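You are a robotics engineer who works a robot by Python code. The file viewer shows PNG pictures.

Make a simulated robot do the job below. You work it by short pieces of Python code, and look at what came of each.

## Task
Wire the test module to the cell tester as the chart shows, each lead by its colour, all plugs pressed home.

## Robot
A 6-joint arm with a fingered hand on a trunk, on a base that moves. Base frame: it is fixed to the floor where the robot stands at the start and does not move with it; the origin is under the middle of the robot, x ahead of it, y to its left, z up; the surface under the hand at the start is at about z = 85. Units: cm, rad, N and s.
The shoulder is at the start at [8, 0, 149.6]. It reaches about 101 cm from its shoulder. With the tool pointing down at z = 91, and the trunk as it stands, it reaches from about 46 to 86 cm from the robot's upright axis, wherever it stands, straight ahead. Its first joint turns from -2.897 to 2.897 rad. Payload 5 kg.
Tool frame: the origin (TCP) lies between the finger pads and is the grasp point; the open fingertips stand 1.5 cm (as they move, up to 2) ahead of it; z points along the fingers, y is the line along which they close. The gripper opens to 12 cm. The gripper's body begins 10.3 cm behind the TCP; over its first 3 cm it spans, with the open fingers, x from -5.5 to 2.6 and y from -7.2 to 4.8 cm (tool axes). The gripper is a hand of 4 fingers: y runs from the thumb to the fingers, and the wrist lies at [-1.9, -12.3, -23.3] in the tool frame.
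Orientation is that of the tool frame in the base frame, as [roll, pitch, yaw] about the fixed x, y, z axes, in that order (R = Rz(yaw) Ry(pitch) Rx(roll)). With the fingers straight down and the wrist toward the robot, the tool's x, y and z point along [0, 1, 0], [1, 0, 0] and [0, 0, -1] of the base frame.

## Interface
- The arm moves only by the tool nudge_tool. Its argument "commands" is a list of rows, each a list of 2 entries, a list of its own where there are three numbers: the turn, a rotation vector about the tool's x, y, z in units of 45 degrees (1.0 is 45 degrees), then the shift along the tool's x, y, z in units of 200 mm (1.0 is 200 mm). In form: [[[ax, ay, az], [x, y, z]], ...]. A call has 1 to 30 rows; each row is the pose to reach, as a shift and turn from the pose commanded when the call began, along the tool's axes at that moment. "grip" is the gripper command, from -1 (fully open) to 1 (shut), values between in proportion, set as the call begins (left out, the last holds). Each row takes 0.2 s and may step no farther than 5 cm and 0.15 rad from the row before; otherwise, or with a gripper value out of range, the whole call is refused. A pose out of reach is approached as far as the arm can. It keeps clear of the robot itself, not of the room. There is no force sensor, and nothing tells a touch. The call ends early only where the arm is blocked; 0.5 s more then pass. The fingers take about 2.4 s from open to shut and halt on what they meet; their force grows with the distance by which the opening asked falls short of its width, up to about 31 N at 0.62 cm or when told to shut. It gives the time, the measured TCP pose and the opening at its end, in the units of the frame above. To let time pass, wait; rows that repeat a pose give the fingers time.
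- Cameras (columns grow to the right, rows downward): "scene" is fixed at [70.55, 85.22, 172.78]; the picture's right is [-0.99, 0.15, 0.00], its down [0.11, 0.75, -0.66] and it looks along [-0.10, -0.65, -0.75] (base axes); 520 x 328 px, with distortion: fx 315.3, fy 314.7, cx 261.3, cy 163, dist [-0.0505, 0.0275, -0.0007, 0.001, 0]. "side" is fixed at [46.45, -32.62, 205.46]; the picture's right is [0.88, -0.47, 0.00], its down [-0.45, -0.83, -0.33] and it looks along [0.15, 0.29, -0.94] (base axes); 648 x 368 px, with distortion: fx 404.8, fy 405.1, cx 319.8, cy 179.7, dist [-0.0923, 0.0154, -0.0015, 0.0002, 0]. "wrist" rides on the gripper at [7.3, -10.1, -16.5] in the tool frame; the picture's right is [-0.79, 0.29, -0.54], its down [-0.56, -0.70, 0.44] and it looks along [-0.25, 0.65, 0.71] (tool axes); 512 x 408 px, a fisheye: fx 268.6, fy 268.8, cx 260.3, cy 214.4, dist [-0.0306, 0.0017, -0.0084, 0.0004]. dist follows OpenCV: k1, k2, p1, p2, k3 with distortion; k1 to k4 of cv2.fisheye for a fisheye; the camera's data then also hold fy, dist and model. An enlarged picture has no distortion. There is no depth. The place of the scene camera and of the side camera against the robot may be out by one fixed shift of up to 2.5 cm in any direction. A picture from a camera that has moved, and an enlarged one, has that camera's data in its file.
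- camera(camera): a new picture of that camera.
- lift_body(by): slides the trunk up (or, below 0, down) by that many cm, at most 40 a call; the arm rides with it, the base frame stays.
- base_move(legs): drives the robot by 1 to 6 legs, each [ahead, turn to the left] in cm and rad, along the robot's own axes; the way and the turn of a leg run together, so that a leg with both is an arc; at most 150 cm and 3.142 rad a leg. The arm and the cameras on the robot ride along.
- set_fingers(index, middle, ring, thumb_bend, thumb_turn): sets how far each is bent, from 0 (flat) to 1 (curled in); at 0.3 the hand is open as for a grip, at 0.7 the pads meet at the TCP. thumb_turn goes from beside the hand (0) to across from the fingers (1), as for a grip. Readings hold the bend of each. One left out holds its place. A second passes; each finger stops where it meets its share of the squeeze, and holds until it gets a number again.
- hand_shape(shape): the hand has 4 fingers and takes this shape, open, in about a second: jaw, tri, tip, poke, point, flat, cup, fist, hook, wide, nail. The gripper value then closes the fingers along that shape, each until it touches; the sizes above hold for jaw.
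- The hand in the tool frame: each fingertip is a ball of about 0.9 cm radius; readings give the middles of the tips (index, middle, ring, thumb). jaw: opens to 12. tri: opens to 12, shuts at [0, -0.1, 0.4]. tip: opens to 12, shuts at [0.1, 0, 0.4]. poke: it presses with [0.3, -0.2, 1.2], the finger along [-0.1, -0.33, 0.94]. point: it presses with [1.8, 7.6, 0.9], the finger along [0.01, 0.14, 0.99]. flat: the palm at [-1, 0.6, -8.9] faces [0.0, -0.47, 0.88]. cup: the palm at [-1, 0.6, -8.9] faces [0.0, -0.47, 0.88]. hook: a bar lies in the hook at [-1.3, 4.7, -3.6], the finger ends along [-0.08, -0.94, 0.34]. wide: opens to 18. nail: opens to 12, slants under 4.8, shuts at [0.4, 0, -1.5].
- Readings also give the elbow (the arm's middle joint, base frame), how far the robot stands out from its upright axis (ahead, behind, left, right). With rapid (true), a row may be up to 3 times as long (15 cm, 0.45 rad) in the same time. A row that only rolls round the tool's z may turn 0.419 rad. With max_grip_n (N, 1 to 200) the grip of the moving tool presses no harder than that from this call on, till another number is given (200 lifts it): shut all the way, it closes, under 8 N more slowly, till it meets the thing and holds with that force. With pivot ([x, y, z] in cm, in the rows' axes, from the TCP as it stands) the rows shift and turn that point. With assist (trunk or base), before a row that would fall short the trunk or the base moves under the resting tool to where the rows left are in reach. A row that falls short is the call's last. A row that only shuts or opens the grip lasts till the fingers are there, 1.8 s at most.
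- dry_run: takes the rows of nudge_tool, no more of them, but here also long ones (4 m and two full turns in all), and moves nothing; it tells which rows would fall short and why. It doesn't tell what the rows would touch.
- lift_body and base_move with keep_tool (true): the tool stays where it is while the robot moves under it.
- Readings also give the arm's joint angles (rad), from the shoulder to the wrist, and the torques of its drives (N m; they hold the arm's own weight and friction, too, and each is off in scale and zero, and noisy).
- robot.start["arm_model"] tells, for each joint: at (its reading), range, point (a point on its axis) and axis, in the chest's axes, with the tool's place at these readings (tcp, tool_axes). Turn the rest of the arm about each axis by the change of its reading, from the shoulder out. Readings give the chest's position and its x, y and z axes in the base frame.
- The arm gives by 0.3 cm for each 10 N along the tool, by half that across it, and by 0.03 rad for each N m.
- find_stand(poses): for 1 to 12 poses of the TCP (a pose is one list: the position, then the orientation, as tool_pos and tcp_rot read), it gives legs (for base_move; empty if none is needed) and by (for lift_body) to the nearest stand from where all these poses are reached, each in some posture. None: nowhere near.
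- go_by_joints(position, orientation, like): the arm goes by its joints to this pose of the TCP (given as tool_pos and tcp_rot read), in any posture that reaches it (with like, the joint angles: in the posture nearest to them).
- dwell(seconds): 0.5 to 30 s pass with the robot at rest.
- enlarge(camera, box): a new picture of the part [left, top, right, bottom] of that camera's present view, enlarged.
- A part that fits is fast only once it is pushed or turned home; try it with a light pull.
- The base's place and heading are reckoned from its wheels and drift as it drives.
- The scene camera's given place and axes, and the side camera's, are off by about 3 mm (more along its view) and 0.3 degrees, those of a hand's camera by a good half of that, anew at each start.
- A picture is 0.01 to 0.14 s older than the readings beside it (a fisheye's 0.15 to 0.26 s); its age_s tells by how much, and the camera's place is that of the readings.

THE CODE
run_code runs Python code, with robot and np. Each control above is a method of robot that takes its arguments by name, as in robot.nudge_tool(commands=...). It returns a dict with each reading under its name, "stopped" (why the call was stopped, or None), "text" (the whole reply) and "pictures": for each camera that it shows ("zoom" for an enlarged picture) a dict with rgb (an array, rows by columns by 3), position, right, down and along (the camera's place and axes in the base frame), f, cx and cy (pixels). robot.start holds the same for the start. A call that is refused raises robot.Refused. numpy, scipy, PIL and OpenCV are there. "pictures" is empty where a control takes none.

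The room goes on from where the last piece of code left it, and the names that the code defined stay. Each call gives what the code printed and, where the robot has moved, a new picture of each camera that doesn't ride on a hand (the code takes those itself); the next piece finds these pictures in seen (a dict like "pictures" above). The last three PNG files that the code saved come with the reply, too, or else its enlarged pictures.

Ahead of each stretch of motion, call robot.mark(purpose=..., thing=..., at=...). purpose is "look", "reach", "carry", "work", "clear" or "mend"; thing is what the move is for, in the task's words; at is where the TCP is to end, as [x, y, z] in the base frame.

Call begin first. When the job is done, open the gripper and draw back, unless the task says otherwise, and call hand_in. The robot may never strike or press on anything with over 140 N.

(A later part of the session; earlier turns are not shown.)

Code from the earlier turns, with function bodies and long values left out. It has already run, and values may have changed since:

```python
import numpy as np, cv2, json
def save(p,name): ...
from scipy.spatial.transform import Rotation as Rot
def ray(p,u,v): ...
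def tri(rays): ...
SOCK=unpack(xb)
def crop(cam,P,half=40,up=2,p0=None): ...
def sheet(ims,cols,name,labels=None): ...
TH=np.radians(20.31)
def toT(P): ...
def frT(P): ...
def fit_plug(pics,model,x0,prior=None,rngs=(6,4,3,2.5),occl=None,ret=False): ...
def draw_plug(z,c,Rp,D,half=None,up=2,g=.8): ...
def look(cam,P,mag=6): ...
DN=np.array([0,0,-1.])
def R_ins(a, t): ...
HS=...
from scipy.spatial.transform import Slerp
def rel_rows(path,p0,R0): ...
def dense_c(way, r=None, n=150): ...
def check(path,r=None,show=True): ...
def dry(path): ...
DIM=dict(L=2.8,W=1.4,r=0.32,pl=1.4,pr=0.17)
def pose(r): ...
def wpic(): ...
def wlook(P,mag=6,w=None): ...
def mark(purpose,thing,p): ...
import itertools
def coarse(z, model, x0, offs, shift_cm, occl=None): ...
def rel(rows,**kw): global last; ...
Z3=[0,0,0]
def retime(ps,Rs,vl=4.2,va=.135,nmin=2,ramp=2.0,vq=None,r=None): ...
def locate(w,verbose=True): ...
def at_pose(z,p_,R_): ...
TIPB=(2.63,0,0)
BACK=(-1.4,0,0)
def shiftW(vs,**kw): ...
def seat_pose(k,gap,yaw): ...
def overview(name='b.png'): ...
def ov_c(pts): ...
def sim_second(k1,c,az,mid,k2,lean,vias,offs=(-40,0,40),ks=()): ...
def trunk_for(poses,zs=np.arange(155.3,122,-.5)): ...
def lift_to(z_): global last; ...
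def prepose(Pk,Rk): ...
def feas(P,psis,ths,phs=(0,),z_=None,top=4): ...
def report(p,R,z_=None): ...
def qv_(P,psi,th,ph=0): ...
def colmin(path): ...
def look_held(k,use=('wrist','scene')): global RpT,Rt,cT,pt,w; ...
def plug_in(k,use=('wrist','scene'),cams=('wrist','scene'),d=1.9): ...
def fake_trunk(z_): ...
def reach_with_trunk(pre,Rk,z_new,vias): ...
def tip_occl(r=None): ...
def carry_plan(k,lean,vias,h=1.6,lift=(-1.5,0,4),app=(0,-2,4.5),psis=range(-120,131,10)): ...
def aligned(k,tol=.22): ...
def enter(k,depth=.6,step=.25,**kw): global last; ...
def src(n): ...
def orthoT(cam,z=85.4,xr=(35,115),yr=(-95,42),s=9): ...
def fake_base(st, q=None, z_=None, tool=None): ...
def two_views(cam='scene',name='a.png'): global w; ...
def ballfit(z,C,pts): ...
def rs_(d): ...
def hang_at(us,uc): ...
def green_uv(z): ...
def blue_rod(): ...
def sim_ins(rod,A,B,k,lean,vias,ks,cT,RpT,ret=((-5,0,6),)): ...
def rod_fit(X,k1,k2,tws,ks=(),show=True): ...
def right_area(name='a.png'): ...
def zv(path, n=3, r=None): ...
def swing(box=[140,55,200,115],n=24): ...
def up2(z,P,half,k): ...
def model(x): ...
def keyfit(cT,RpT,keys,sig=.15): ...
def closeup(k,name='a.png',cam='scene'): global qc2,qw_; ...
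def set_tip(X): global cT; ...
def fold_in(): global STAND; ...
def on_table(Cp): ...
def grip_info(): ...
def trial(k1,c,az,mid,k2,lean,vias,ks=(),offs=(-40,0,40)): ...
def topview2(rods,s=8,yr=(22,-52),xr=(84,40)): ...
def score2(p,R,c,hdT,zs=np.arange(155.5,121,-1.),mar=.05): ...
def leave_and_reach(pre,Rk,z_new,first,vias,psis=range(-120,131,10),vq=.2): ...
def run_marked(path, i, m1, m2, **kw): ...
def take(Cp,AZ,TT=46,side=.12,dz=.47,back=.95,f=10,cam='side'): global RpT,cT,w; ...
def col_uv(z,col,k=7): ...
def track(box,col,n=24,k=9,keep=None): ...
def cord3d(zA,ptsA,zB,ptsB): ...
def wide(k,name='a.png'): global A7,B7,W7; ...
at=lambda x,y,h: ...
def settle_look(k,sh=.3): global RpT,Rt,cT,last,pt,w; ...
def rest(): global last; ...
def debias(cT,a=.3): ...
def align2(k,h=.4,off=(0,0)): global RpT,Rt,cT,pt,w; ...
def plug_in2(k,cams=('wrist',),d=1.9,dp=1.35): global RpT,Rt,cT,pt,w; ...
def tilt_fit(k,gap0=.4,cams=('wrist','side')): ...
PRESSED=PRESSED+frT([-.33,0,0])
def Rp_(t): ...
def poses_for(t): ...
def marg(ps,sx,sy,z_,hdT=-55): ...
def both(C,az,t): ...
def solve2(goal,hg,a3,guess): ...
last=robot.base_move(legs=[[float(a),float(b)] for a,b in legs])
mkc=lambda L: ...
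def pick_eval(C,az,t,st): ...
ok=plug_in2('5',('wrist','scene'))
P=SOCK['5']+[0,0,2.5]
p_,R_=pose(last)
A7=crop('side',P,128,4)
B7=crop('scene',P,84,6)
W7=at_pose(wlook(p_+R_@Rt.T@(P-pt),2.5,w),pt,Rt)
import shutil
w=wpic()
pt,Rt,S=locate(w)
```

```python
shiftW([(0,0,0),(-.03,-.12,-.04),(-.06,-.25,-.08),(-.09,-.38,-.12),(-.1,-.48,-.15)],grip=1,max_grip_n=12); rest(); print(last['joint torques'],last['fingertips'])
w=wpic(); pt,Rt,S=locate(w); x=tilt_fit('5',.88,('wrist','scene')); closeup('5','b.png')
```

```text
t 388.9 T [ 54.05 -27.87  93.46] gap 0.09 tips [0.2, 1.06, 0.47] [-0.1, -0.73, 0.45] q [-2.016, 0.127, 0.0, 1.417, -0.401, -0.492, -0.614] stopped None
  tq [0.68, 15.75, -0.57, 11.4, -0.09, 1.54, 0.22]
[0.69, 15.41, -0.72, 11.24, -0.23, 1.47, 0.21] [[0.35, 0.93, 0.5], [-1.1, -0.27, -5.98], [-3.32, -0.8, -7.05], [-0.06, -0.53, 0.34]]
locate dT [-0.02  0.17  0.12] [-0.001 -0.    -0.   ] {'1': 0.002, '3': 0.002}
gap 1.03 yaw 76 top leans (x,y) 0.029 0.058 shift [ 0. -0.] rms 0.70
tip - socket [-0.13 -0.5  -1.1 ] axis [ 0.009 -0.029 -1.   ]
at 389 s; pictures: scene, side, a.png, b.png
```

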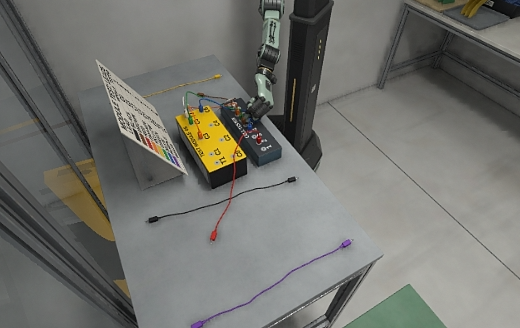

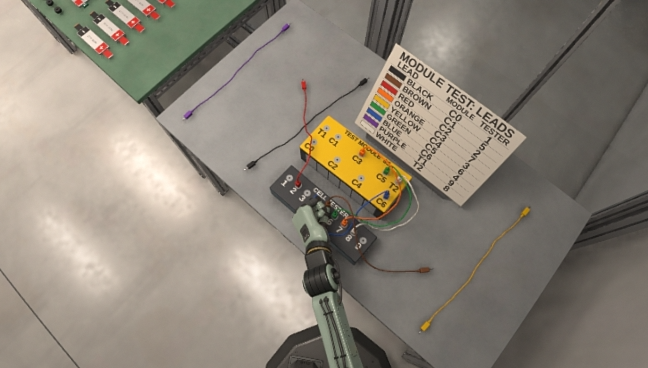

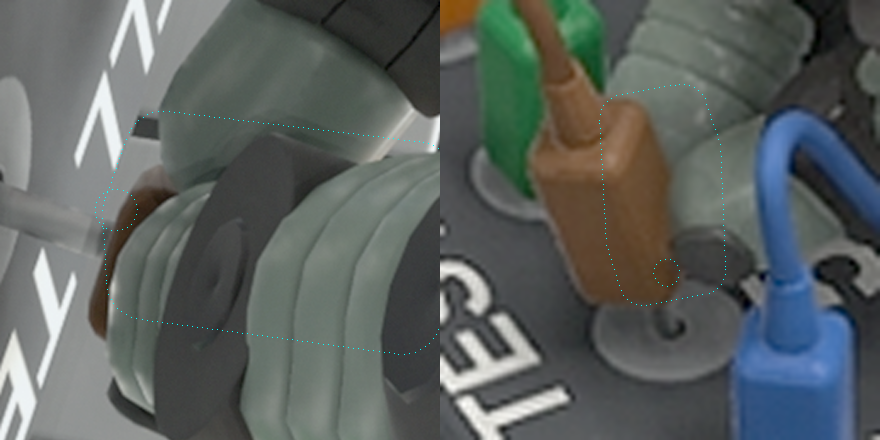

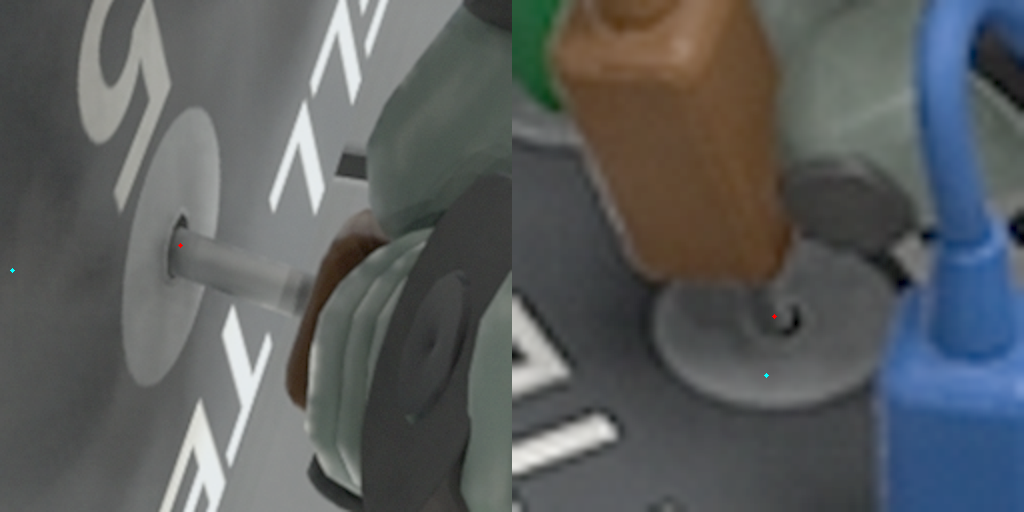

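```python
def three(P,name='a.png',mag=3,hs=(50,40)):
    global A7,B7,W7
    p_,R_=pose(last); A7=crop('side',P,128,2); B7=crop('scene',P,85,3); W7=at_pose(wlook(p_+R_@Rt.T@(P-pt),mag,wpic()),pt,Rt)
    sheet([(255*(q['rgb'][:510,:510]/255.)**.6).astype(np.uint8) for q in (W7,A7,B7)],3,name)
three(SOCK['5']+[0,0,2.5]); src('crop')
```

```text
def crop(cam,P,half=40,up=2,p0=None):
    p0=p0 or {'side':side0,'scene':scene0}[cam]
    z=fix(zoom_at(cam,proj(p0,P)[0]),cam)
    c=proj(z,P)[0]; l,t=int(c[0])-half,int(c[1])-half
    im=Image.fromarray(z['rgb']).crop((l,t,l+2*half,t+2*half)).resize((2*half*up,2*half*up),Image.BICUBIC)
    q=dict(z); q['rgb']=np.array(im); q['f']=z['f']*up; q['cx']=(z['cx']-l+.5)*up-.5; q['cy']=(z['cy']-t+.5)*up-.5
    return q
at 389 s; pictures: a.png
```

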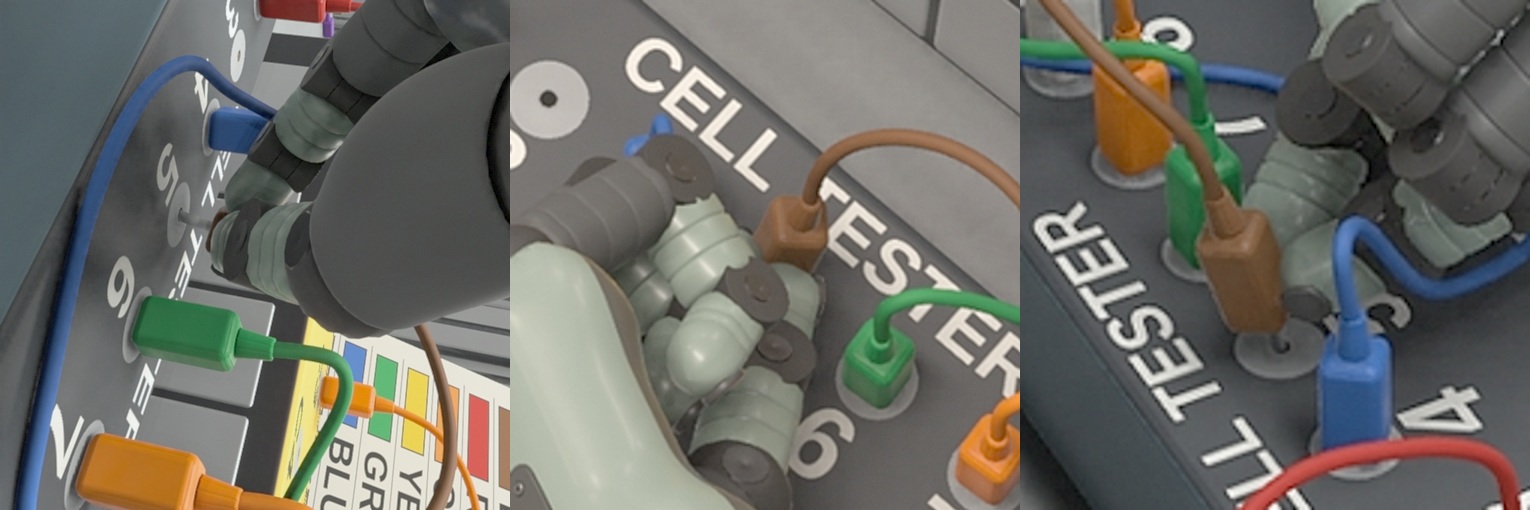

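```python
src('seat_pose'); print(DIM,BACK,TIPB)
def stand_fit(k,cams=('side','scene'),g0=(1.0,),tx=(.2,.3,.4),ty=(-.1,0,.1),yaws=(60,75,90,105,120),occ=True):
    p_,R_=pose(last); P=SOCK[k]+[0,0,2.4]; occl=[((C-p_)@R_@Rt.T+pt,r_) for C,r_ in tip_occl()] if occ else None
    zs=[at_pose(wlook(p_+R_@Rt.T@(P-pt),6,wpic()),pt,Rt) if c=='wrist' else look(c,P) for c in cams]
    def model(x):
        c,Rp=seat_pose(k,x[0],x[1]); Q=Rot.from_rotvec(frT([-x[3],x[2],0])).as_matrix(); o=SOCK[k]; return o+Q@(c-o)+frT([x[4],x[5],0]),Q@Rp,DIM
    out=[]
    for g,a,b,yw in itertools.product(g0,tx,ty,yaws):
        x,rms=fit_plug(zs,model,[g,TH+np.radians(yw),a,b,0,0],prior=lambda x:np.r_[x[4:]/.05],rngs=(4,3,2.5,2),occl=occl)
        sc=np.mean([coarse(z,model,x,[np.zeros(6)],.001,occl)[0] for z in zs]); out.append((rms*.5-sc,rms,sc,x))
    out.sort(key=lambda t:t[0])
    for _,rms,sc,x in out[:4]: print('gap %.2f yaw %.0f top leans (x,y) %.3f %.3f shift'%(x[0],np.degrees(x[1]-TH),x[2],x[3]),x[4:].round(2),'rms %.2f sc %.2f'%(rms,sc))
    x=out[0][3]; sheet([draw_plug(z,*model(x),half=130,up=1.7,g=.6)[:440,:440] if c=='wrist' else draw_plug(z,*model(x),half=55,up=4,g=.6) for z,c in zip(zs,cams)],len(cams),'a.png'); return model(x)[:2]
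cS,RS=stand_fit('5'); print(toT(cS).round(2),toT(RS.T).round(3))
print([toT(pt+Rt@np.array(t)).round(2) for t in last['fingertips']],toT(pt))
```

```text
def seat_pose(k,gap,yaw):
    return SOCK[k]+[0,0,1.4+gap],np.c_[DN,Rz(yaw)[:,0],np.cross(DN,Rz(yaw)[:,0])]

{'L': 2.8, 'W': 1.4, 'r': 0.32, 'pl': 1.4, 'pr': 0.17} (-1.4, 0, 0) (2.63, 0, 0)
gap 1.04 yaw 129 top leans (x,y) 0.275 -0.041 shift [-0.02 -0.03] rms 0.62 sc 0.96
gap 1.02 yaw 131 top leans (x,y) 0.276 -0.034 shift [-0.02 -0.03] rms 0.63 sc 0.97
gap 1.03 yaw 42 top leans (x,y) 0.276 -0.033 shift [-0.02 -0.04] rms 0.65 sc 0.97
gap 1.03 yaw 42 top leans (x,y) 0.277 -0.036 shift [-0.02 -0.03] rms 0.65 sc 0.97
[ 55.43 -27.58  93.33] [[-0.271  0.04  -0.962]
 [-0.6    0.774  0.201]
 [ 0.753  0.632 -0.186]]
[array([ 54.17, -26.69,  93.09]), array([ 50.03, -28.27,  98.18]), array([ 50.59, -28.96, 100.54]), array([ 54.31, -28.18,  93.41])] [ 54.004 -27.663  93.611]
at 389 s; pictures: a.png
```

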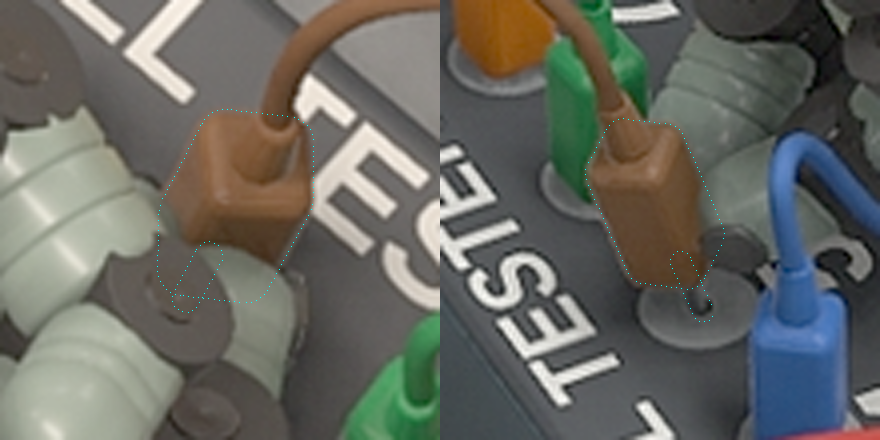

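```python
mark('mend','pinch the brown plug in 5 anew',SOCK['5']+[0,0,3])
shiftW([(0,.04,0),(0,.08,0),(0,.1,0),(0,.1,0)],grip=.64,max_grip_n=8); rest(); print(last['fingertips'])
w=wpic(); pt,Rt,S=locate(w); cS,RS=stand_fit('5',tx=(0,.15,.3),ty=(-.25,-.1,.1),yaws=(60,90,120)); print(toT(cS).round(2),toT(RS.T).round(3))
print([toT(pt+Rt@np.array(t)).round(2) for t in last['fingertips']],toT(pt)); three(SOCK['5']+[0,0,2.5],'b.png')
```

```text
t 391.3 T [ 53.91 -27.45  93.56] gap 2.0 tips [0.05, 2.0, 0.53] [0.04, -2.06, 0.47] q [-2.019, 0.131, 0.0, 1.415, -0.407, -0.492, -0.607] stopped None
  tq [2.95, 14.08, -0.58, 10.85, -0.73, 0.76, 0.1]
[[0.07, 1.85, 0.44], [-1.1, -0.37, -5.65], [-3.29, -0.85, -6.61], [-0.03, -2.0, 0.3]]
locate dT [-0.04  0.05  0.09] [0. 0. 0.] {'1': 0.0}
gap 1.12 yaw 128 top leans (x,y) 0.126 -0.261 shift [-0.01 -0.05] rms 0.59 sc 0.87
gap 1.11 yaw 128 top leans (x,y) 0.127 -0.258 shift [-0.01 -0.06] rms 0.59 sc 0.87
gap 1.12 yaw 128 top leans (x,y) 0.125 -0.262 shift [-0.   -0.05] rms 0.60 sc 0.87
gap 1.12 yaw 38 top leans (x,y) 0.126 -0.263 shift [-0.01 -0.05] rms 0.60 sc 0.87
[ 55.09 -28.15  93.4 ] [[-0.124  0.257 -0.958]
 [-0.599  0.751  0.279]
 [ 0.791  0.609  0.061]]
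[array([ 54.17, -25.53,  93.44]), array([ 50.15, -28.09,  98.  ]), array([ 50.78, -28.72, 100.27]), array([ 54.14, -29.39,  93.34])] [ 53.876 -27.403  93.642]
at 392 s; pictures: scene, side, a.png, b.png
```

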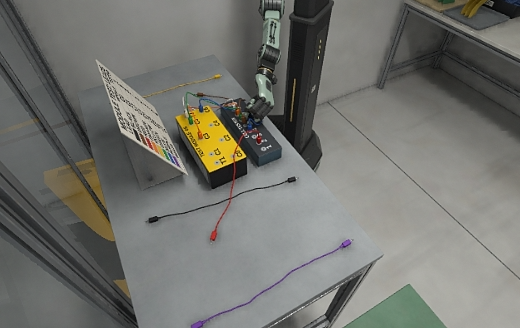

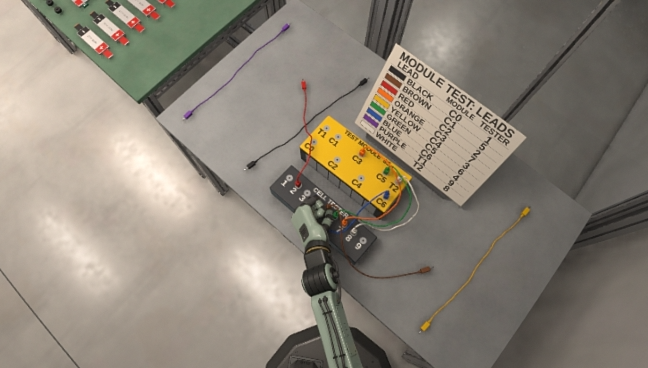

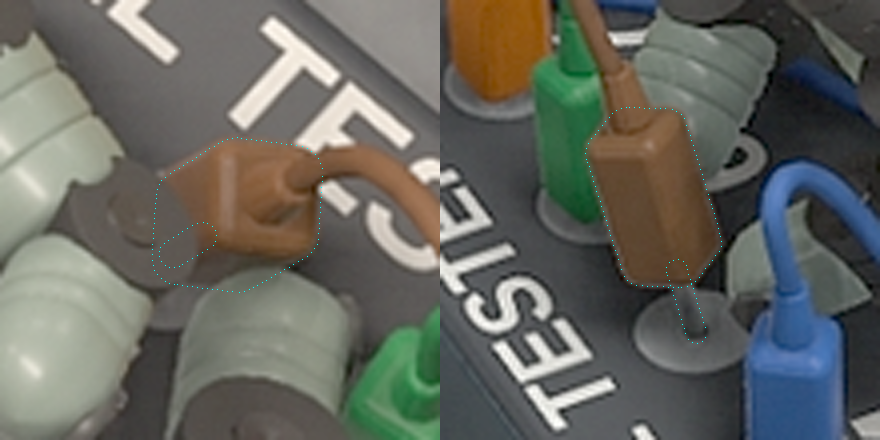

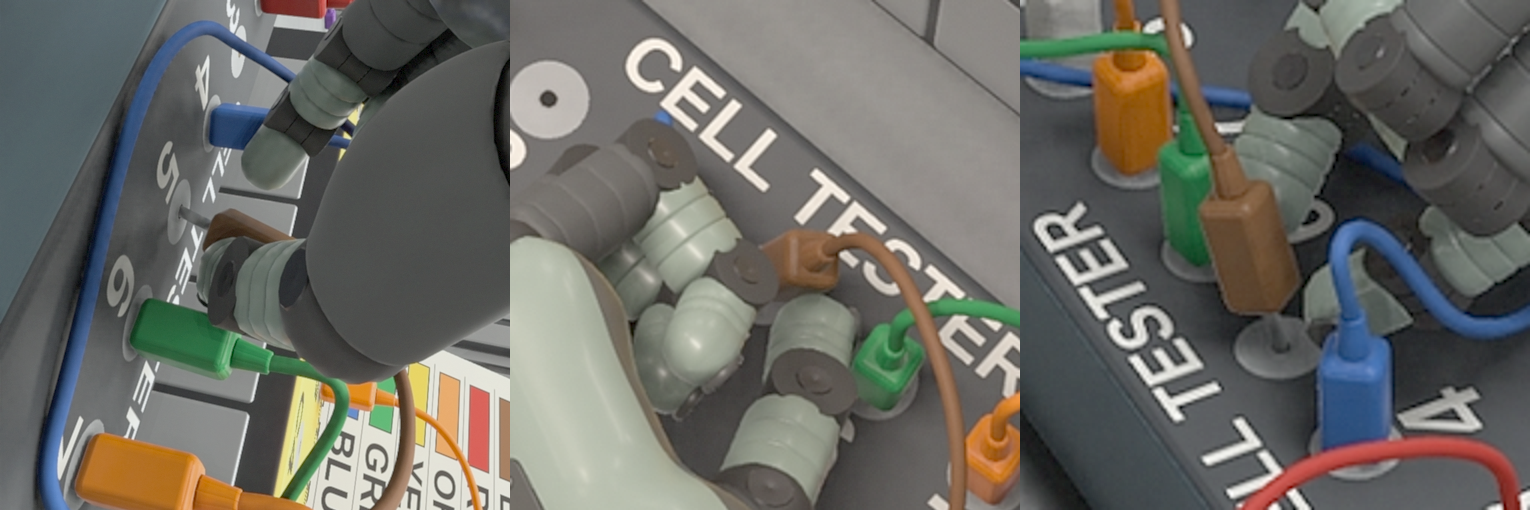

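```python
print(HS[HS[:,2]>-6].round(1).tolist())
pc=frT([54.0,-27.56,93.61]); Tt=np.array([0.0,-2.0,.35]); Ti=np.array([.07,1.9,.48])
n_=RS[:,2]; G=cS-RS[:,0]*.35
def nb_clear(p,R,ks):
    A=np.c_[HS[:,:3]@R.T+p,HS[:,3]]; o={}
    for k in ks:
        B=np.array([np.r_[SOCK[k]+[0,0,h],r] for h,r in ((.7,.8),(1.4,.8),(2.1,.8),(3.1,.35),(3.7,.3))])
        o[k]=round(float((np.linalg.norm(A[:,None,:3]-B[None,:,:3],axis=2)-A[:,3:]-B[None,:,3]).min()),2)
    return o
print('now',nb_clear(pt,Rt,['4','6']))
for lean in (128,135,142):
    for pitch in (50,56,62):
        R=R_ins(lean,pitch); p=G+n_*.2-R@((Tt+Ti)/2); print(lean,pitch,toT(p).round(2),report(p,R)[:110],nb_clear(p,R,['2','4','6']))
```

```text
[[0.0, 1.9, 0.4, 0.9], [0.0, 2.2, -0.1, 0.9], [0.1, 2.5, -0.6, 0.9], [0.1, 2.8, -1.2, 1.0], [0.2, 3.1, -2.1, 1.0], [0.3, 3.4, -3.1, 1.0], [0.4, 3.7, -4.0, 1.1], [0.6, 3.5, -5.7, 1.2], [0.0, -1.9, 0.4, 0.9], [0.0, -2.2, -0.3, 1.0], [0.0, -2.5, -1.1, 1.0], [0.0, -2.8, -1.8, 1.0], [0.1, -3.1, -3.0, 1.1], [0.1, -3.4, -4.1, 1.2], [0.2, -3.7, -5.3, 1.3], [-1.2, -0.4, -5.0, 0.9], [-1.2, 0.0, -4.2, 1.0], [-1.2, 0.4, -3.3, 1.0], [-1.3, 2.1, -3.6, 1.0], [-1.3, 3.8, -3.8, 1.1], [-3.4, -0.6, -5.6, 0.9], [-3.4, -0.1, -4.8, 1.0], [-3.5, 1.6, -4.9, 1.0], [-3.6, 3.4, -5.0, 1.0]]
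now {'4': 0.07, '6': 0.18}
128 50 [ 55.18 -27.9   94.08] q [-2.17  0.53  0.    0.95 -0.9  -1.22  0.46] m 0.49 col -0.7 {'table': 8.5, 'mod': 5.5, 'tes': 2.6, 'chart':  {'2': 5.17, '4': 0.99, '6': 0.43}
128 56 [ 55.21 -27.93  94.11] q [-2.13  0.49  0.    1.06 -0.8  -1.21  0.42] m 0.60 col -0.1 {'table': 8.5, 'mod': 5.4, 'tes': 2.7, 'chart':  {'2': 5.87, '4': 1.25, '6': 0.43}
128 62 [ 55.23 -27.96  94.13] q [-2.1   0.46  0.    1.14 -0.69 -1.19  0.39] m 0.69 col 0.6 {'table': 8.6, 'mod': 5.3, 'tes': 2.7, 'chart': 2 {'2': 6.45, '4': 1.5, '6': 0.42}
135 50 [ 55.16 -27.92  94.08] q [-2.15  0.46  0.    1.07 -0.86 -1.15  0.33] m 0.61 col -0.2 {'table': 8.5, 'mod': 5.8, 'tes': 2.6, 'chart':  {'2': 5.28, '4': 0.62, '6': 0.23}
135 56 [ 55.18 -27.94  94.11] q [-2.12  0.43  0.    1.15 -0.74 -1.14  0.29] m 0.69 col 0.4 {'table': 8.5, 'mod': 5.7, 'tes': 2.7, 'chart': 2 {'2': 5.8, '4': 0.87, '6': 0.22}
135 62 [ 55.21 -27.97  94.13] q [-2.08  0.41  0.    1.22 -0.63 -1.13  0.25] m 0.76 col 1.0 {'table': 8.6, 'mod': 5.6, 'tes': 2.7, 'chart': 2 {'2': 6.33, '4': 1.13, '6': 0.22}
142 50 [ 55.13 -27.94  94.08] q [-2.14  0.4   0.    1.17 -0.8  -1.07  0.2 ] m 0.71 col 0.0 {'table': 8.5, 'mod': 6.1, 'tes': 2.6, 'chart': 2 {'2': 5.41, '4': 0.26, '6': 0.03}
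142 56 [ 55.16 -27.96  94.11] q [-2.1   0.38  0.    1.23 -0.68 -1.07  0.14] m 0.77 col 0.7 {'table': 8.5, 'mod': 6.0, 'tes': 2.7, 'chart': 2 {'2': 5.85, '4': 0.53, '6': 0.03}
142 62 [ 55.19 -27.98  94.13] q [-2.05  0.37  0.    1.28 -0.55 -1.06  0.1 ] m 0.81 col 1.3 {'table': 8.6, 'mod': 5.9, 'tes': 2.7, 'chart': 2 {'2': 6.23, '4': 0.79, '6': 0.03}
at 392 s; pictures: none, as the robot has not moved
```

```python
R1=R_ins(134,61); p1=G+n_*.2-R1@((Tt+Ti)/2); t0=pc+Rt@Tt; t1=p1+R1@Tt; print(toT(t0).round(2),toT(t1).round(2),toT(p1+R1@Ti).round(2))
sl=Slerp([0,1],Rot.from_matrix([Rt,R1])); n=14; s=np.cumsum(np.minimum(1,np.minimum(np.arange(n)+.5,n-np.arange(n)-.5)/2.5)); s/=s[-1]
path=[(t0+(t1-t0)*u-sl(u).as_matrix()@Tt,sl(u).as_matrix()) for u in s]
for p,R in path[::2]:
    ti=p+R@Ti; print(toT(ti).round(2),'index to plug %.2f'%np.linalg.norm(np.cross(ti-cS,RS[:,0])),nb_clear(p,R,['4','6']))
print(robot.dry_run(commands=rel_rows(path,pc,Rt))['text'][:400])
```

```text
[ 54.28 -29.54  93.26] [ 53.89 -29.48  93.82] [ 56.69 -26.77  93.67]
[ 54.37 -25.64  93.4 ] index to plug 2.51 {'4': 0.16, '6': -0.01}
[ 54.74 -25.67  93.51] index to plug 2.45 {'4': 0.06, '6': 0.02}
[ 55.2  -25.76  93.61] index to plug 2.37 {'4': -0.26, '6': 0.05}
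[ 55.64 -25.93  93.68] index to plug 2.30 {'4': -0.27, '6': 0.1}
[ 56.05 -26.17  93.71] index to plug 2.23 {'4': 0.03, '6': 0.14}
[ 56.41 -26.46  93.7 ] index to plug 2.17 {'4': 0.55, '6': 0.2}
[ 56.67 -26.73  93.67] index to plug 2.14 {'4': 1.07, '6': 0.24}
every row is in reach
fingertips at the last pose, as now bent (base frame): [[61.2, -6.9, 93.6], [58.5, -8.2, 99.5], [59.6, -9.2, 101.4], [59.5, -10.5, 93.8]]
at 392 s; pictures: scene, side
```

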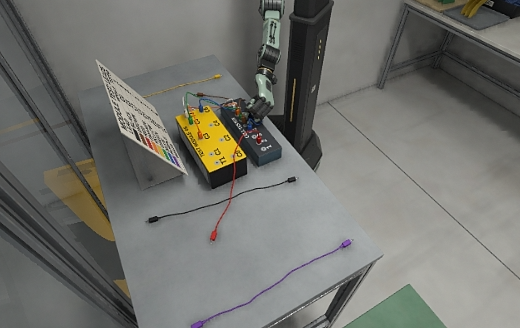

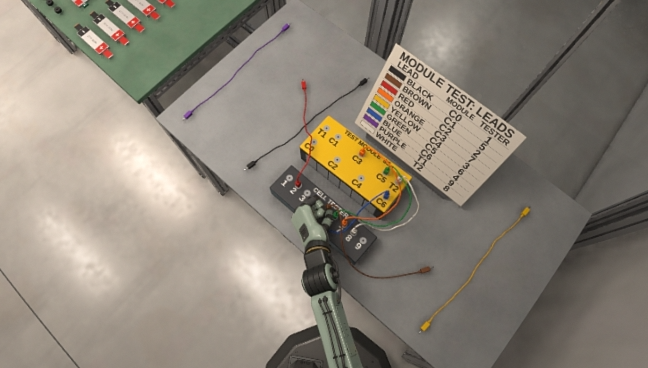

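```python
shiftW([(0,.03,-.05),(0,.08,-.13),(0,.1,-.22),(0,.1,-.3)],grip=.76,max_grip_n=3); rest(); print(last['fingertips'],last['joint torques'])
w=wpic(); pt,Rt,S=locate(w); cS,RS=stand_fit('5',tx=(0,.15,.3),ty=(-.25,-.1,.1),yaws=(100,130)); print(toT(cS).round(2),toT(RS.T).round(3))
print([toT(pt+Rt@np.array(t)).round(2) for t in last['fingertips']],toT(pt)); three(SOCK['5']+[0,0,2.5],'b.png')
```

```text
t 393.3 T [ 54.09 -27.57  93.26] gap 1.27 tips [0.18, 1.57, 0.48] [0.04, -1.69, 0.4] q [-2.019, 0.133, 0.0, 1.405, -0.412, -0.485, -0.602] stopped None
  tq [0.41, 15.77, -0.58, 11.22, -0.17, 1.32, 0.24]
[[0.18, 1.57, 0.48], [-1.13, -0.48, -5.51], [-3.31, -0.77, -6.5], [0.04, -1.69, 0.4]] [0.64, 15.2, -0.82, 11.23, -0.08, 1.39, 0.18]
locate dT [-0.09  0.1   0.14] [0. 0. 0.] {'1': 0.0}
gap 0.94 yaw 123 top leans (x,y) 0.217 -0.300 shift [ 0.   -0.01] rms 0.65 sc 0.52
gap 1.22 yaw 124 top leans (x,y) 0.197 -0.295 shift [ 0.   -0.02] rms 0.65 sc 0.52
gap 1.33 yaw 131 top leans (x,y) 0.159 0.090 shift [0.02 0.02] rms 0.66 sc 0.51
gap 0.97 yaw 115 top leans (x,y) 0.060 -0.323 shift [-0.    0.01] rms 0.56 sc 0.46
[ 55.28 -28.16  93.17] [[-0.212  0.294 -0.932]
 [-0.509  0.781  0.362]
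 [ 0.834  0.551 -0.016]]
[array([ 54.24, -25.87,  93.06]), array([ 50.4 , -28.25,  97.69]), array([ 50.99, -28.68,  99.98]), array([ 54.29, -29.13,  93.01])] [ 53.99  -27.466  93.401]
at 394 s; pictures: scene, side, a.png, b.png
```

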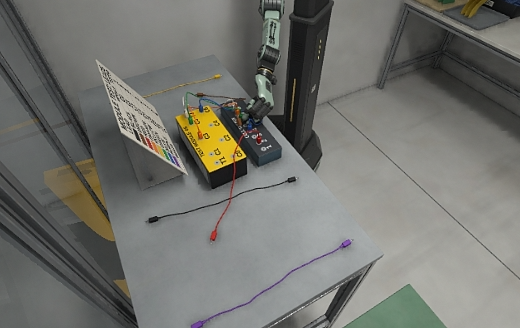

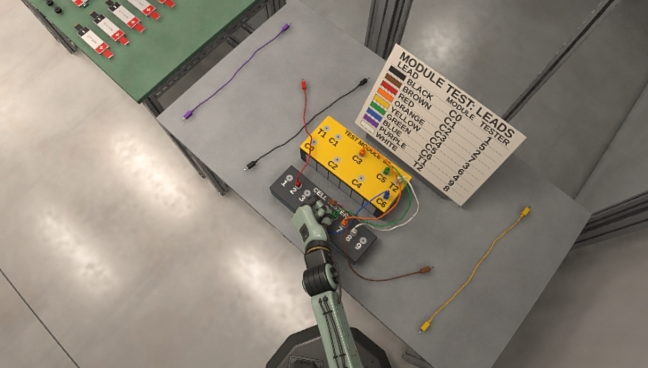

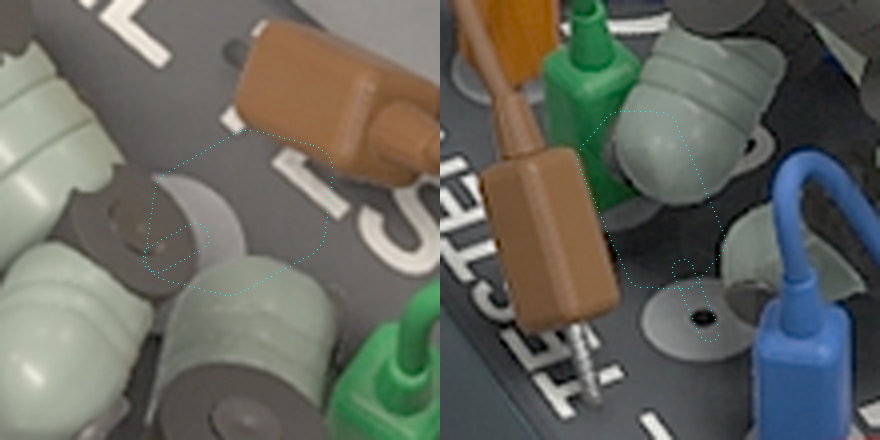

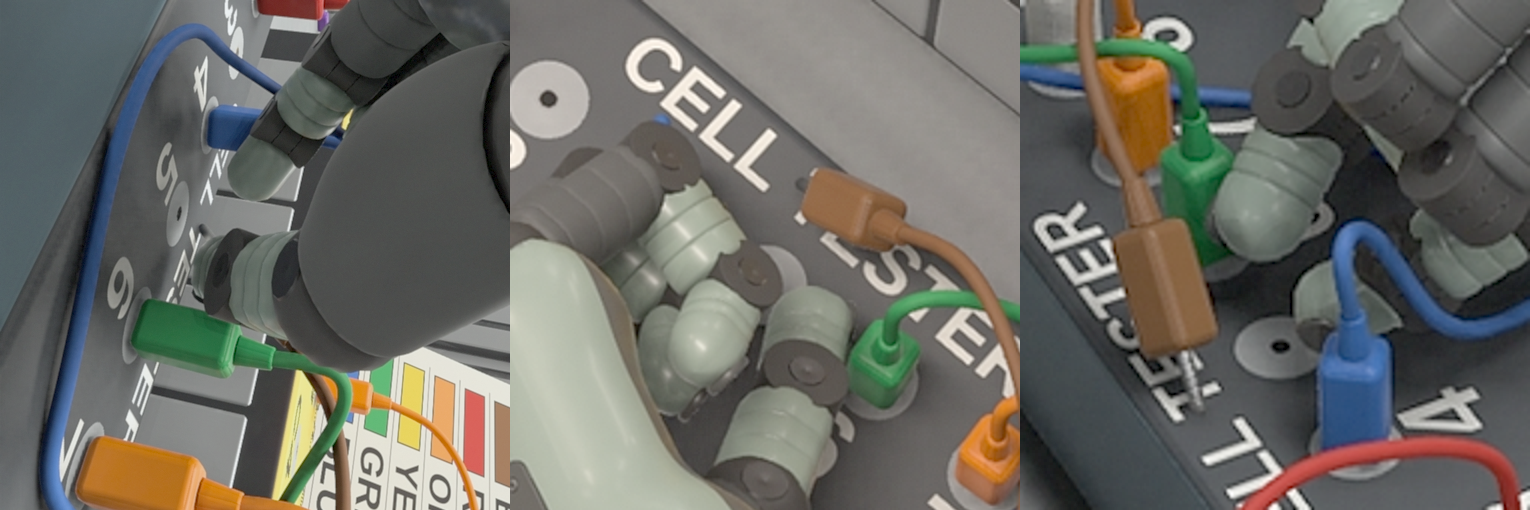

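```python
P=frT([56.9,-27.8,93]); A7=crop('side',P,64,4); B7=crop('scene',P,64,4)
sheet([(255*(q['rgb']/255.)**.6).astype(np.uint8) for q in (A7,B7)],2,'a.png'); overview('b.png')
```

```text
at 394 s; pictures: a.png, b.png
```

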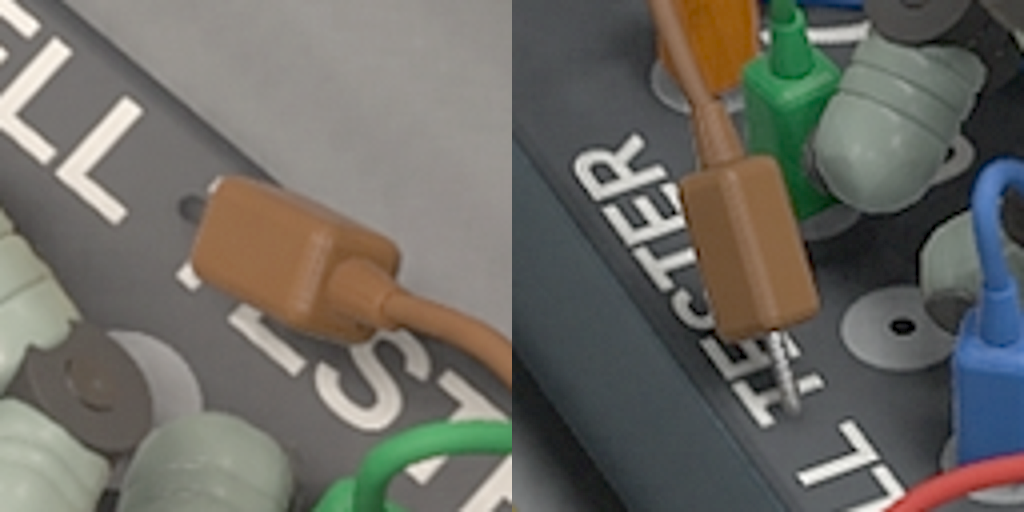

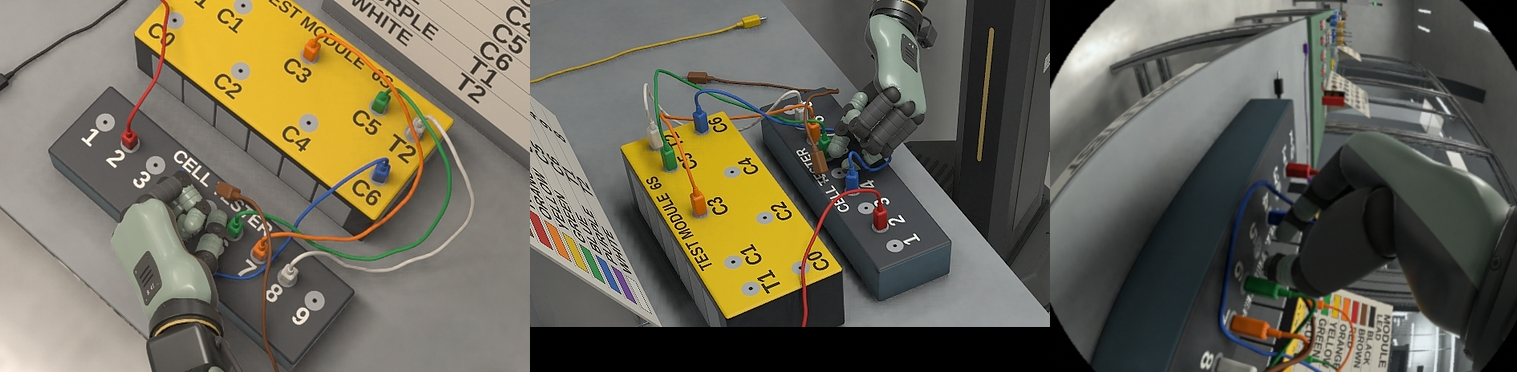

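```python
tipX,e1=tri([ray(A7,192,208),ray(B7,792-512,402)]); bootX,e2=tri([ray(A7,390,308),ray(B7,706-512,102)]); print(toT(tipX).round(2),e1,toT(bootX).round(2),e2)
def free_fit(c0,ax,cams=('side','scene'),rolls=range(0,90,15),name='a.png'):
    zs=[look(c,c0) for c in cams]; ax=ax/np.linalg.norm(ax); y=np.cross(DN,ax); y/=np.linalg.norm(y); R0=np.c_[ax,y,np.cross(ax,y)]; out=[]
    p_,R_=pose(last); occl=[((C-p_)@R_@Rt.T+pt,r_) for C,r_ in tip_occl()]
    for ro in rolls:
        R1=R0@Rot.from_rotvec([np.radians(ro),0,0]).as_matrix(); model=lambda x,R1=R1:(x[:3],R1@Rot.from_rotvec(x[3:]).as_matrix(),DIM)
        x,rms=fit_plug(zs,model,np.r_[c0,0,0,0],prior=lambda x:x[3:]/.5,rngs=(4,3,2.5,2),occl=occl)
        sc=np.mean([coarse(z,model,x,[np.zeros(6)],.001,occl)[0] for z in zs]); out.append((rms*.5-sc,rms,sc,model(x)))
    out.sort(key=lambda t:t[0])
    for _,rms,sc,(c,Rp,D) in out[:3]: print(toT(c).round(2),toT(Rp.T).round(2).tolist(),'rms %.2f sc %.2f'%(rms,sc))
    c,Rp,D=out[0][3]; sheet([draw_plug(z,c,Rp,D,half=55,up=4,g=.6) for z in zs],2,name); return c,Rp
ax=tipX-bootX; ax/=np.linalg.norm(ax); cS,RS=free_fit(tipX-ax*2.63,ax)
```

```text
[ 57.27 -26.47  91.17] [np.float64(0.012364830470355392), np.float64(0.012364830470364296)] [ 57.02 -29.71  94.94] [np.float64(0.018645169096057426), np.float64(0.018645169096064392)]
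[ 57.13 -28.16  93.11] [[0.05, 0.64, -0.77], [0.43, -0.7, -0.56], [-0.9, -0.31, -0.31]] rms 0.61 sc 0.92
[ 57.13 -28.16  93.11] [[0.05, 0.64, -0.76], [0.43, -0.7, -0.56], [-0.9, -0.31, -0.31]] rms 0.61 sc 0.92
[ 57.13 -28.16  93.11] [[0.05, 0.64, -0.77], [0.43, -0.7, -0.56], [-0.9, -0.31, -0.31]] rms 0.61 sc 0.92
at 394 s; pictures: a.png
```

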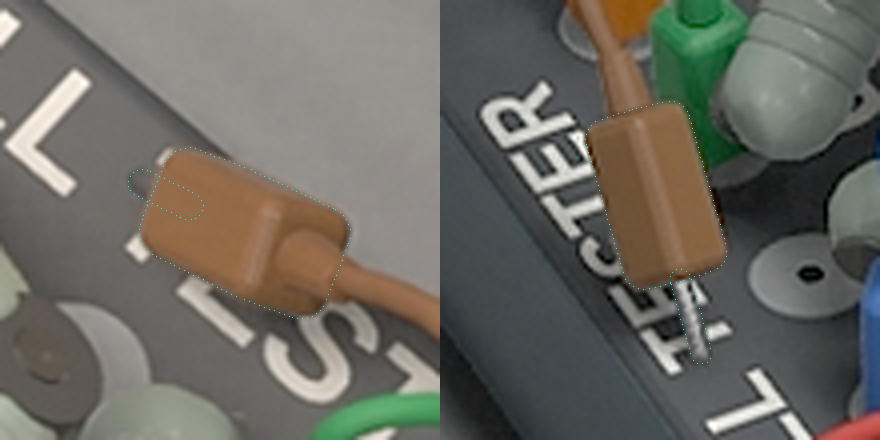

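```python
P=frT([55,-36,94]); A7=crop('side',P,160,2); B7=crop('scene',P,128,2.5.__int__()+1)
save(A7,'a.png'); save(B7,'b.png'); print(A7['rgb'].shape,B7['rgb'].shape)
a=RS[:,0]; n1=-RS[:,2]
def air_pose(c,a,y,t=46,back=.62,deep=.08,tips=np.array([.1,-.05,.38])):
    y=y-a*(y@a); y/=np.linalg.norm(y); zp=np.cross(a,y); t=np.radians(t); z=a*np.sin(t)+zp*np.cos(t); R=np.c_[np.cross(y,z),y,z]
    return c-a*back+zp*deep-R@tips,R
for t in (42,46,50):
    for ro in (0,8,16):
        y=Rot.from_rotvec(a*np.radians(ro)).as_matrix()@n1; p,R=air_pose(cS,a,y,t); print(t,ro,toT(y).round(2),toT(p).round(2),report(p,R),nb_clear(p,R,['4','6','7']))
```

```text
(640, 640, 3) (768, 768, 3)
42 0 [0.9  0.31 0.31] [ 57.07 -28.66  93.93] q [-2.09  0.34  0.    1.22 -0.89 -1.06  0.97] m 0.76 col 0.9 {'table': 8.0, 'mod': 3.3, 'tes': 2.1, 'chart': 23.3, 'arm': 19.2}{'blue': -0.9, 'white': 6.6, 'green': 0.8, 'orange': 3.1} {'4': 3.72, '6': 0.08, '7': 3.63}
42 8 [0.95 0.2  0.23] [ 57.09 -28.66  93.93] q [-2.08  0.41  0.    1.17 -0.82 -1.17  1.  ] m 0.71 col 0.9 {'table': 8.2, 'mod': 3.0, 'tes': 2.4, 'chart': 23.0, 'arm': 20.1}{'blue': -0.7, 'white': 6.7, 'green': 1.1, 'orange': 3.2} {'4': 3.5, '6': 0.35, '7': 3.88}
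42 16 [0.98 0.1  0.14] [ 57.11 -28.66  93.93] q [-2.07  0.47  0.    1.11 -0.75 -1.27  1.04] m 0.65 col 0.9 {'table': 8.5, 'mod': 2.7, 'tes': 2.6, 'chart': 22.7, 'arm': 20.9}{'blue': -0.3, 'white': 6.8, 'green': 1.3, 'orange': 3.3} {'4': 3.3, '6': 0.52, '7': 4.08}
46 0 [0.9  0.31 0.31] [ 57.08 -28.68  93.93] q [-2.07  0.31  0.    1.27 -0.83 -1.01  0.96] m 0.79 col 1.4 {'table': 8.0, 'mod': 3.3, 'tes': 2.2, 'chart': 23.2, 'arm': 19.1}{'blue': -0.4, 'white': 6.3, 'green': 0.7, 'orange': 2.8} {'4': 3.76, '6': 0.04, '7': 3.55}
46 8 [0.95 0.2  0.23] [ 57.1  -28.68  93.93] q [-2.06  0.37  0.    1.23 -0.77 -1.12  0.99] m 0.77 col 1.2 {'table': 8.2, 'mod': 3.0, 'tes': 2.4, 'chart': 23.0, 'arm': 20.1}{'blue': -0.4, 'white': 6.3, 'green': 1.0, 'orange': 2.9} {'4': 3.55, '6': 0.3, '7': 3.83}
46 16 [0.98 0.1  0.14] [ 57.12 -28.69  93.93] q [-2.05  0.43  0.    1.18 -0.71 -1.23  1.04] m 0.72 col 1.4 {'table': 8.5, 'mod': 2.7, 'tes': 2.6, 'chart': 22.7, 'arm': 20.9}{'blue': -0.1, 'white': 6.4, 'green': 1.2, 'orange': 2.9} {'4': 3.35, '6': 0.52, '7': 4.08}
50 0 [0.9  0.31 0.31] [ 57.09 -28.71  93.92] q [-2.04  0.28  0.    1.32 -0.77 -0.96  0.94] m 0.82 col 1.8 {'table': 8.0, 'mod': 3.3, 'tes': 2.2, 'chart': 23.2, 'arm': 18.9}{'blue': 0.1, 'white': 5.9, 'green': 0.6, 'orange': 2.4} {'4': 3.77, '6': -0.01, '7': 3.46}
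50 8 [0.95 0.2  0.23] [ 57.11 -28.71  93.92] q [-2.04  0.33  0.    1.28 -0.72 -1.08  0.99] m 0.82 col 1.6 {'table': 8.2, 'mod': 3.0, 'tes': 2.4, 'chart': 23.0, 'arm': 19.9}{'blue': -0.0, 'white': 6.0, 'green': 0.9, 'orange': 2.5} {'4': 3.57, '6': 0.26, '7': 3.78}
50 16 [0.98 0.1  0.14] [ 57.12 -28.71  93.92] q [-2.03  0.39  0.    1.24 -0.67 -1.18  1.04] m 0.78 col 1.7 {'table': 8.5, 'mod': 2.7, 'tes': 2.6, 'chart': 22.7, 'arm': 20.8}{'blue': 0.3, 'white': 6.0, 'green': 1.0, 'orange': 2.5} {'4': 3.38, '6': 0.52, '7': 3.83}
at 394 s; pictures: a.png, b.png
```

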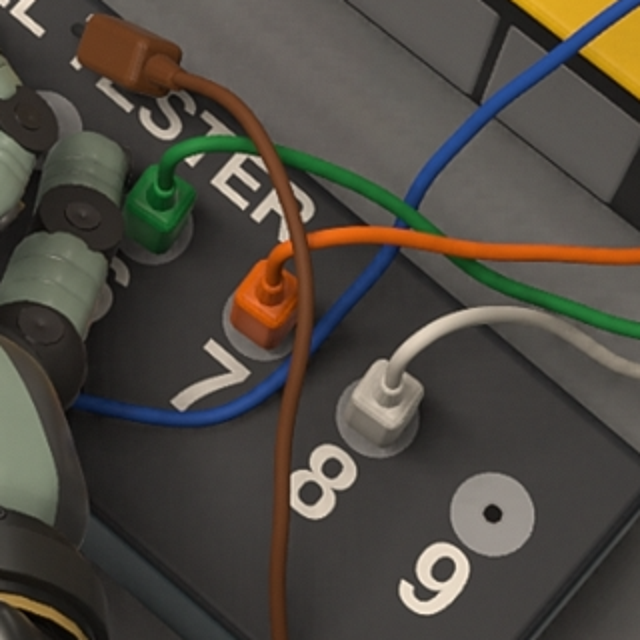

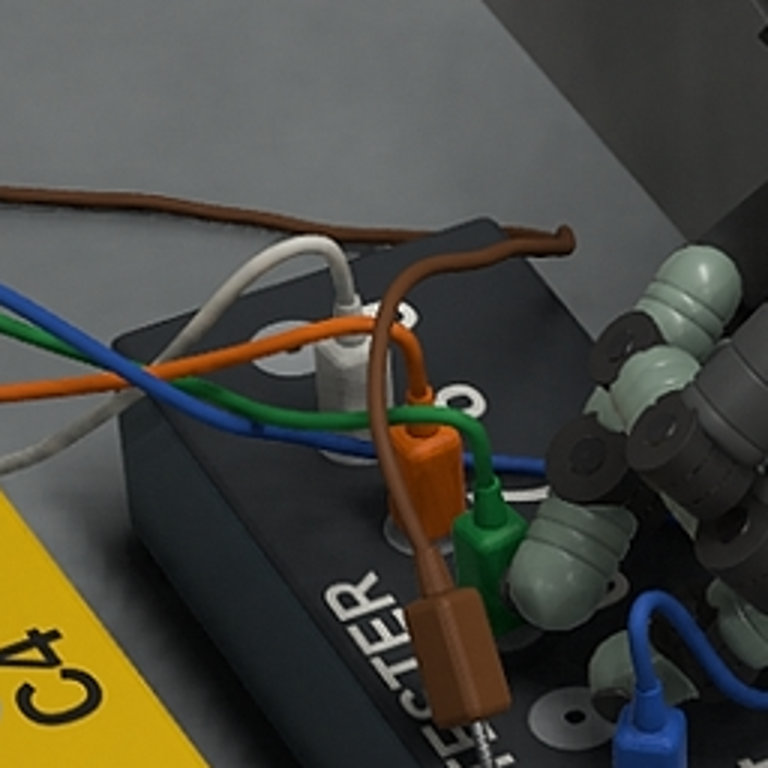

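```python
cord3d(A7,[(200,85),(245,117),(272,160),(295,220),(305,290),(297,380),(283,450),(279,540),(280,630)],B7,[(425,545),(395,490),(378,420),(380,340),(395,290),(425,266),(490,257),(530,243),(570,243)])
fold_in(); p_,R_=pose(last); print(toT(p_),toT(pt))
y=Rot.from_rotvec(a*np.radians(6)).as_matrix()@n1; Pk,Rk=air_pose(cS,a,y,45,back=.58); pre=Pk-Rk[:,2]*2.6
sl=Slerp([0,1],Rot.from_matrix([R_,Rk])); M=lambda u:sl(u).as_matrix()
way=[(p_-R_[:,2]*2.6+[0,0,.4],R_),(frT((51.3,-27.3,100)),M(.3)),(frT((53.8,-27.3,102.3)),M(.7)),(pre+frT((-.5,.3,3.3)),Rk),(pre,Rk)]
path=retime(*dense_c(way),vl=2.,va=.13,ramp=2.5); check(path); print(colmin(path))
for p,R in path:
    A=np.c_[HS[:,:3]@R.T+p,HS[:,3]]; B=cS+np.outer([-2.5,-1,0,1],a)
    print(toT(p).round(1),nb_clear(p,R,['4','6']),'brown %.1f'%((np.linalg.norm(A[:,None,:3]-B[None],axis=2)-A[:,3:]).min()-.8))
dry(path)
```

```text
(200, 85) [[57.15, -30.3, 95.43], [55.8, -31.11, 100.96]]
(245, 117) [[57.01, -31.75, 96.45], [56.19, -32.19, 99.77]]
(272, 160) [[56.33, -33.05, 97.69]]
(295, 220) [[55.83, -34.25, 96.66]]
(305, 290) [[55.54, -35.14, 93.03], [54.63, -35.54, 97.07]]
(297, 380) [[54.46, -36.11, 89.58], [53.07, -36.7, 96.25]]
(283, 450) [[51.77, -37.44, 95.38]]
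(279, 540) [[50.29, -38.65, 94.37]]
(280, 630) [[48.91, -39.95, 93.16]]
[ 53.99  -27.466  93.26 ] [ 53.99  -27.466  93.401]
rows 17 joint margin 0.71 at 7 max dq 0.18 {'table': 7.9, 'mod': 4.6, 'tes': 2.0, 'chart': 24.4, 'arm': 17.0} q end [-2.08  0.35  0.    1.32 -0.78 -1.17  0.93]
0.3
[ 53.7 -27.5  93.5] {'4': 0.19, '6': 0.16} brown 1.5
[ 52.8 -27.5  94.3] {'4': 0.9, '6': 0.75} brown 2.3
[ 51.8 -27.6  95.8] {'4': 2.08, '6': 2.0} brown 3.2
[ 51.5 -27.5  97.5] {'4': 3.01, '6': 3.06} brown 4.1
[ 51.4 -27.4  98.9] {'4': 4.07, '6': 4.18} brown 5.0
[ 51.3 -27.3  99.9] {'4': 4.94, '6': 5.06} brown 5.7
[ 51.5 -27.3 100.7] {'4': 5.56, '6': 5.62} brown 6.2
[ 52.  -27.3 101.4] {'4': 6.08, '6': 5.98} brown 6.3
[ 52.7 -27.3 101.9] {'4': 6.53, '6': 6.21} brown 6.4
[ 53.4 -27.3 102.2] {'4': 6.87, '6': 6.32} brown 6.3
[ 54.  -27.3 102.3] {'4': 7.0, '6': 6.26} brown 6.1
[ 54.6 -27.5 101.8] {'4': 6.68, '6': 5.75} brown 5.4
[ 55.3 -27.8 101. ] {'4': 6.01, '6': 4.84} brown 4.5
[ 55.9 -28.2  99.8] {'4': 5.21, '6': 3.69} brown 3.2
[ 56.2 -28.4  97.9] {'4': 4.32, '6': 2.06} brown 1.6
[ 56.3 -28.5  96.8] {'4': 4.01, '6': 1.27} brown 0.9
[ 56.4 -28.5  96.4] {'4': 3.95, '6': 1.07} brown 0.8
would fall short: row 8, 10, 11, 12, 13, 14, 15, 16, 17 (row 8: the arm would meet the robot's body; short by 0.6 cm and 0.087 rad; another posture of the arm reaches the last pose; with assist the robot looks for a place from which the rows are in reach)
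fingertips at the last pose, as now bent (base frame): [[62.8, -7.6, 96.2], [60.2, -10.0, 101.7], [60.8, -12.1, 102.8], [60.2, -9.6, 95.5]]
at 394 s; pictures: scene, side
```

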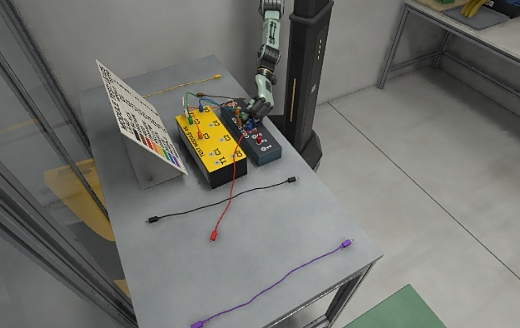

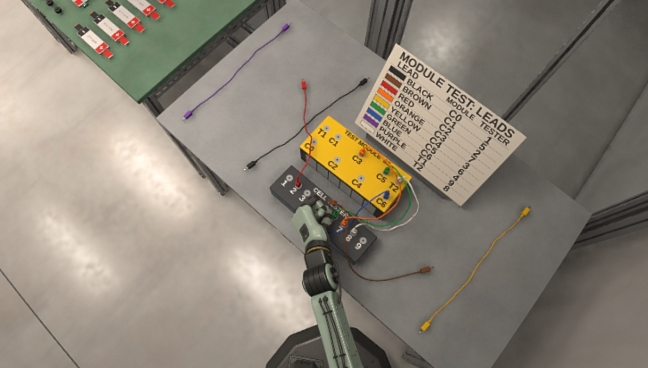

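```python
def dtest(ps): return robot.dry_run(commands=rel_rows(ps,*pose(last)))['text'].split('\n')[0][:150]
for t in (46,48,50,53):
    for ro in (3,8):
        y=Rot.from_rotvec(a*np.radians(ro)).as_matrix()@n1; Pk,Rk=air_pose(cS,a,y,t,back=.58); pre=Pk-Rk[:,2]*2.6
        ps=[(pre+frT((-.3,.3,3.3)),Rk),(pre,Rk),(Pk,Rk)]; print(t,ro,[report(*v)[:14]+report(*v).split('col')[1][:5] for v in ps],dtest(ps))
```

```text
46 3 ['q [-2.09  0.33 1.1 ', 'q [-2.08  0.32 1.2 ', 'q [-2.07  0.33 1.3 '] every row is in reach
46 8 ['q [-2.08  0.37 0.9 ', 'q [-2.07  0.36 1.1 ', 'q [-2.06  0.37 1.2 '] every row is in reach
48 3 ['q [-2.07  0.31 1.3 ', 'q [-2.07  0.3  1.4 ', 'q [-2.05  0.32 1.6 '] every row is in reach
48 8 ['q [-2.07  0.35 1.2 ', 'q [-2.06  0.34 1.3 ', 'q [-2.05  0.35 1.4 '] every row is in reach
50 3 ['q [-2.06  0.29 1.5 ', 'q [-2.05  0.29 1.6 ', 'q [-2.04  0.3  1.8 '] every row is in reach
50 8 ['q [-2.06  0.33 1.4 ', 'q [-2.05  0.32 1.6 ', 'q [-2.04  0.33 1.7 '] every row is in reach
53 3 ['q [-2.04  0.27 1.8 ', 'q [-2.03  0.26 2.0 ', 'q [-2.02  0.28 2.1 '] every row is in reach
53 8 ['q [-2.04  0.3  1.8 ', 'q [-2.03  0.3  1.9 ', 'q [-2.02  0.31 2.1 '] every row is in reach
at 394 s; pictures: scene, side
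```

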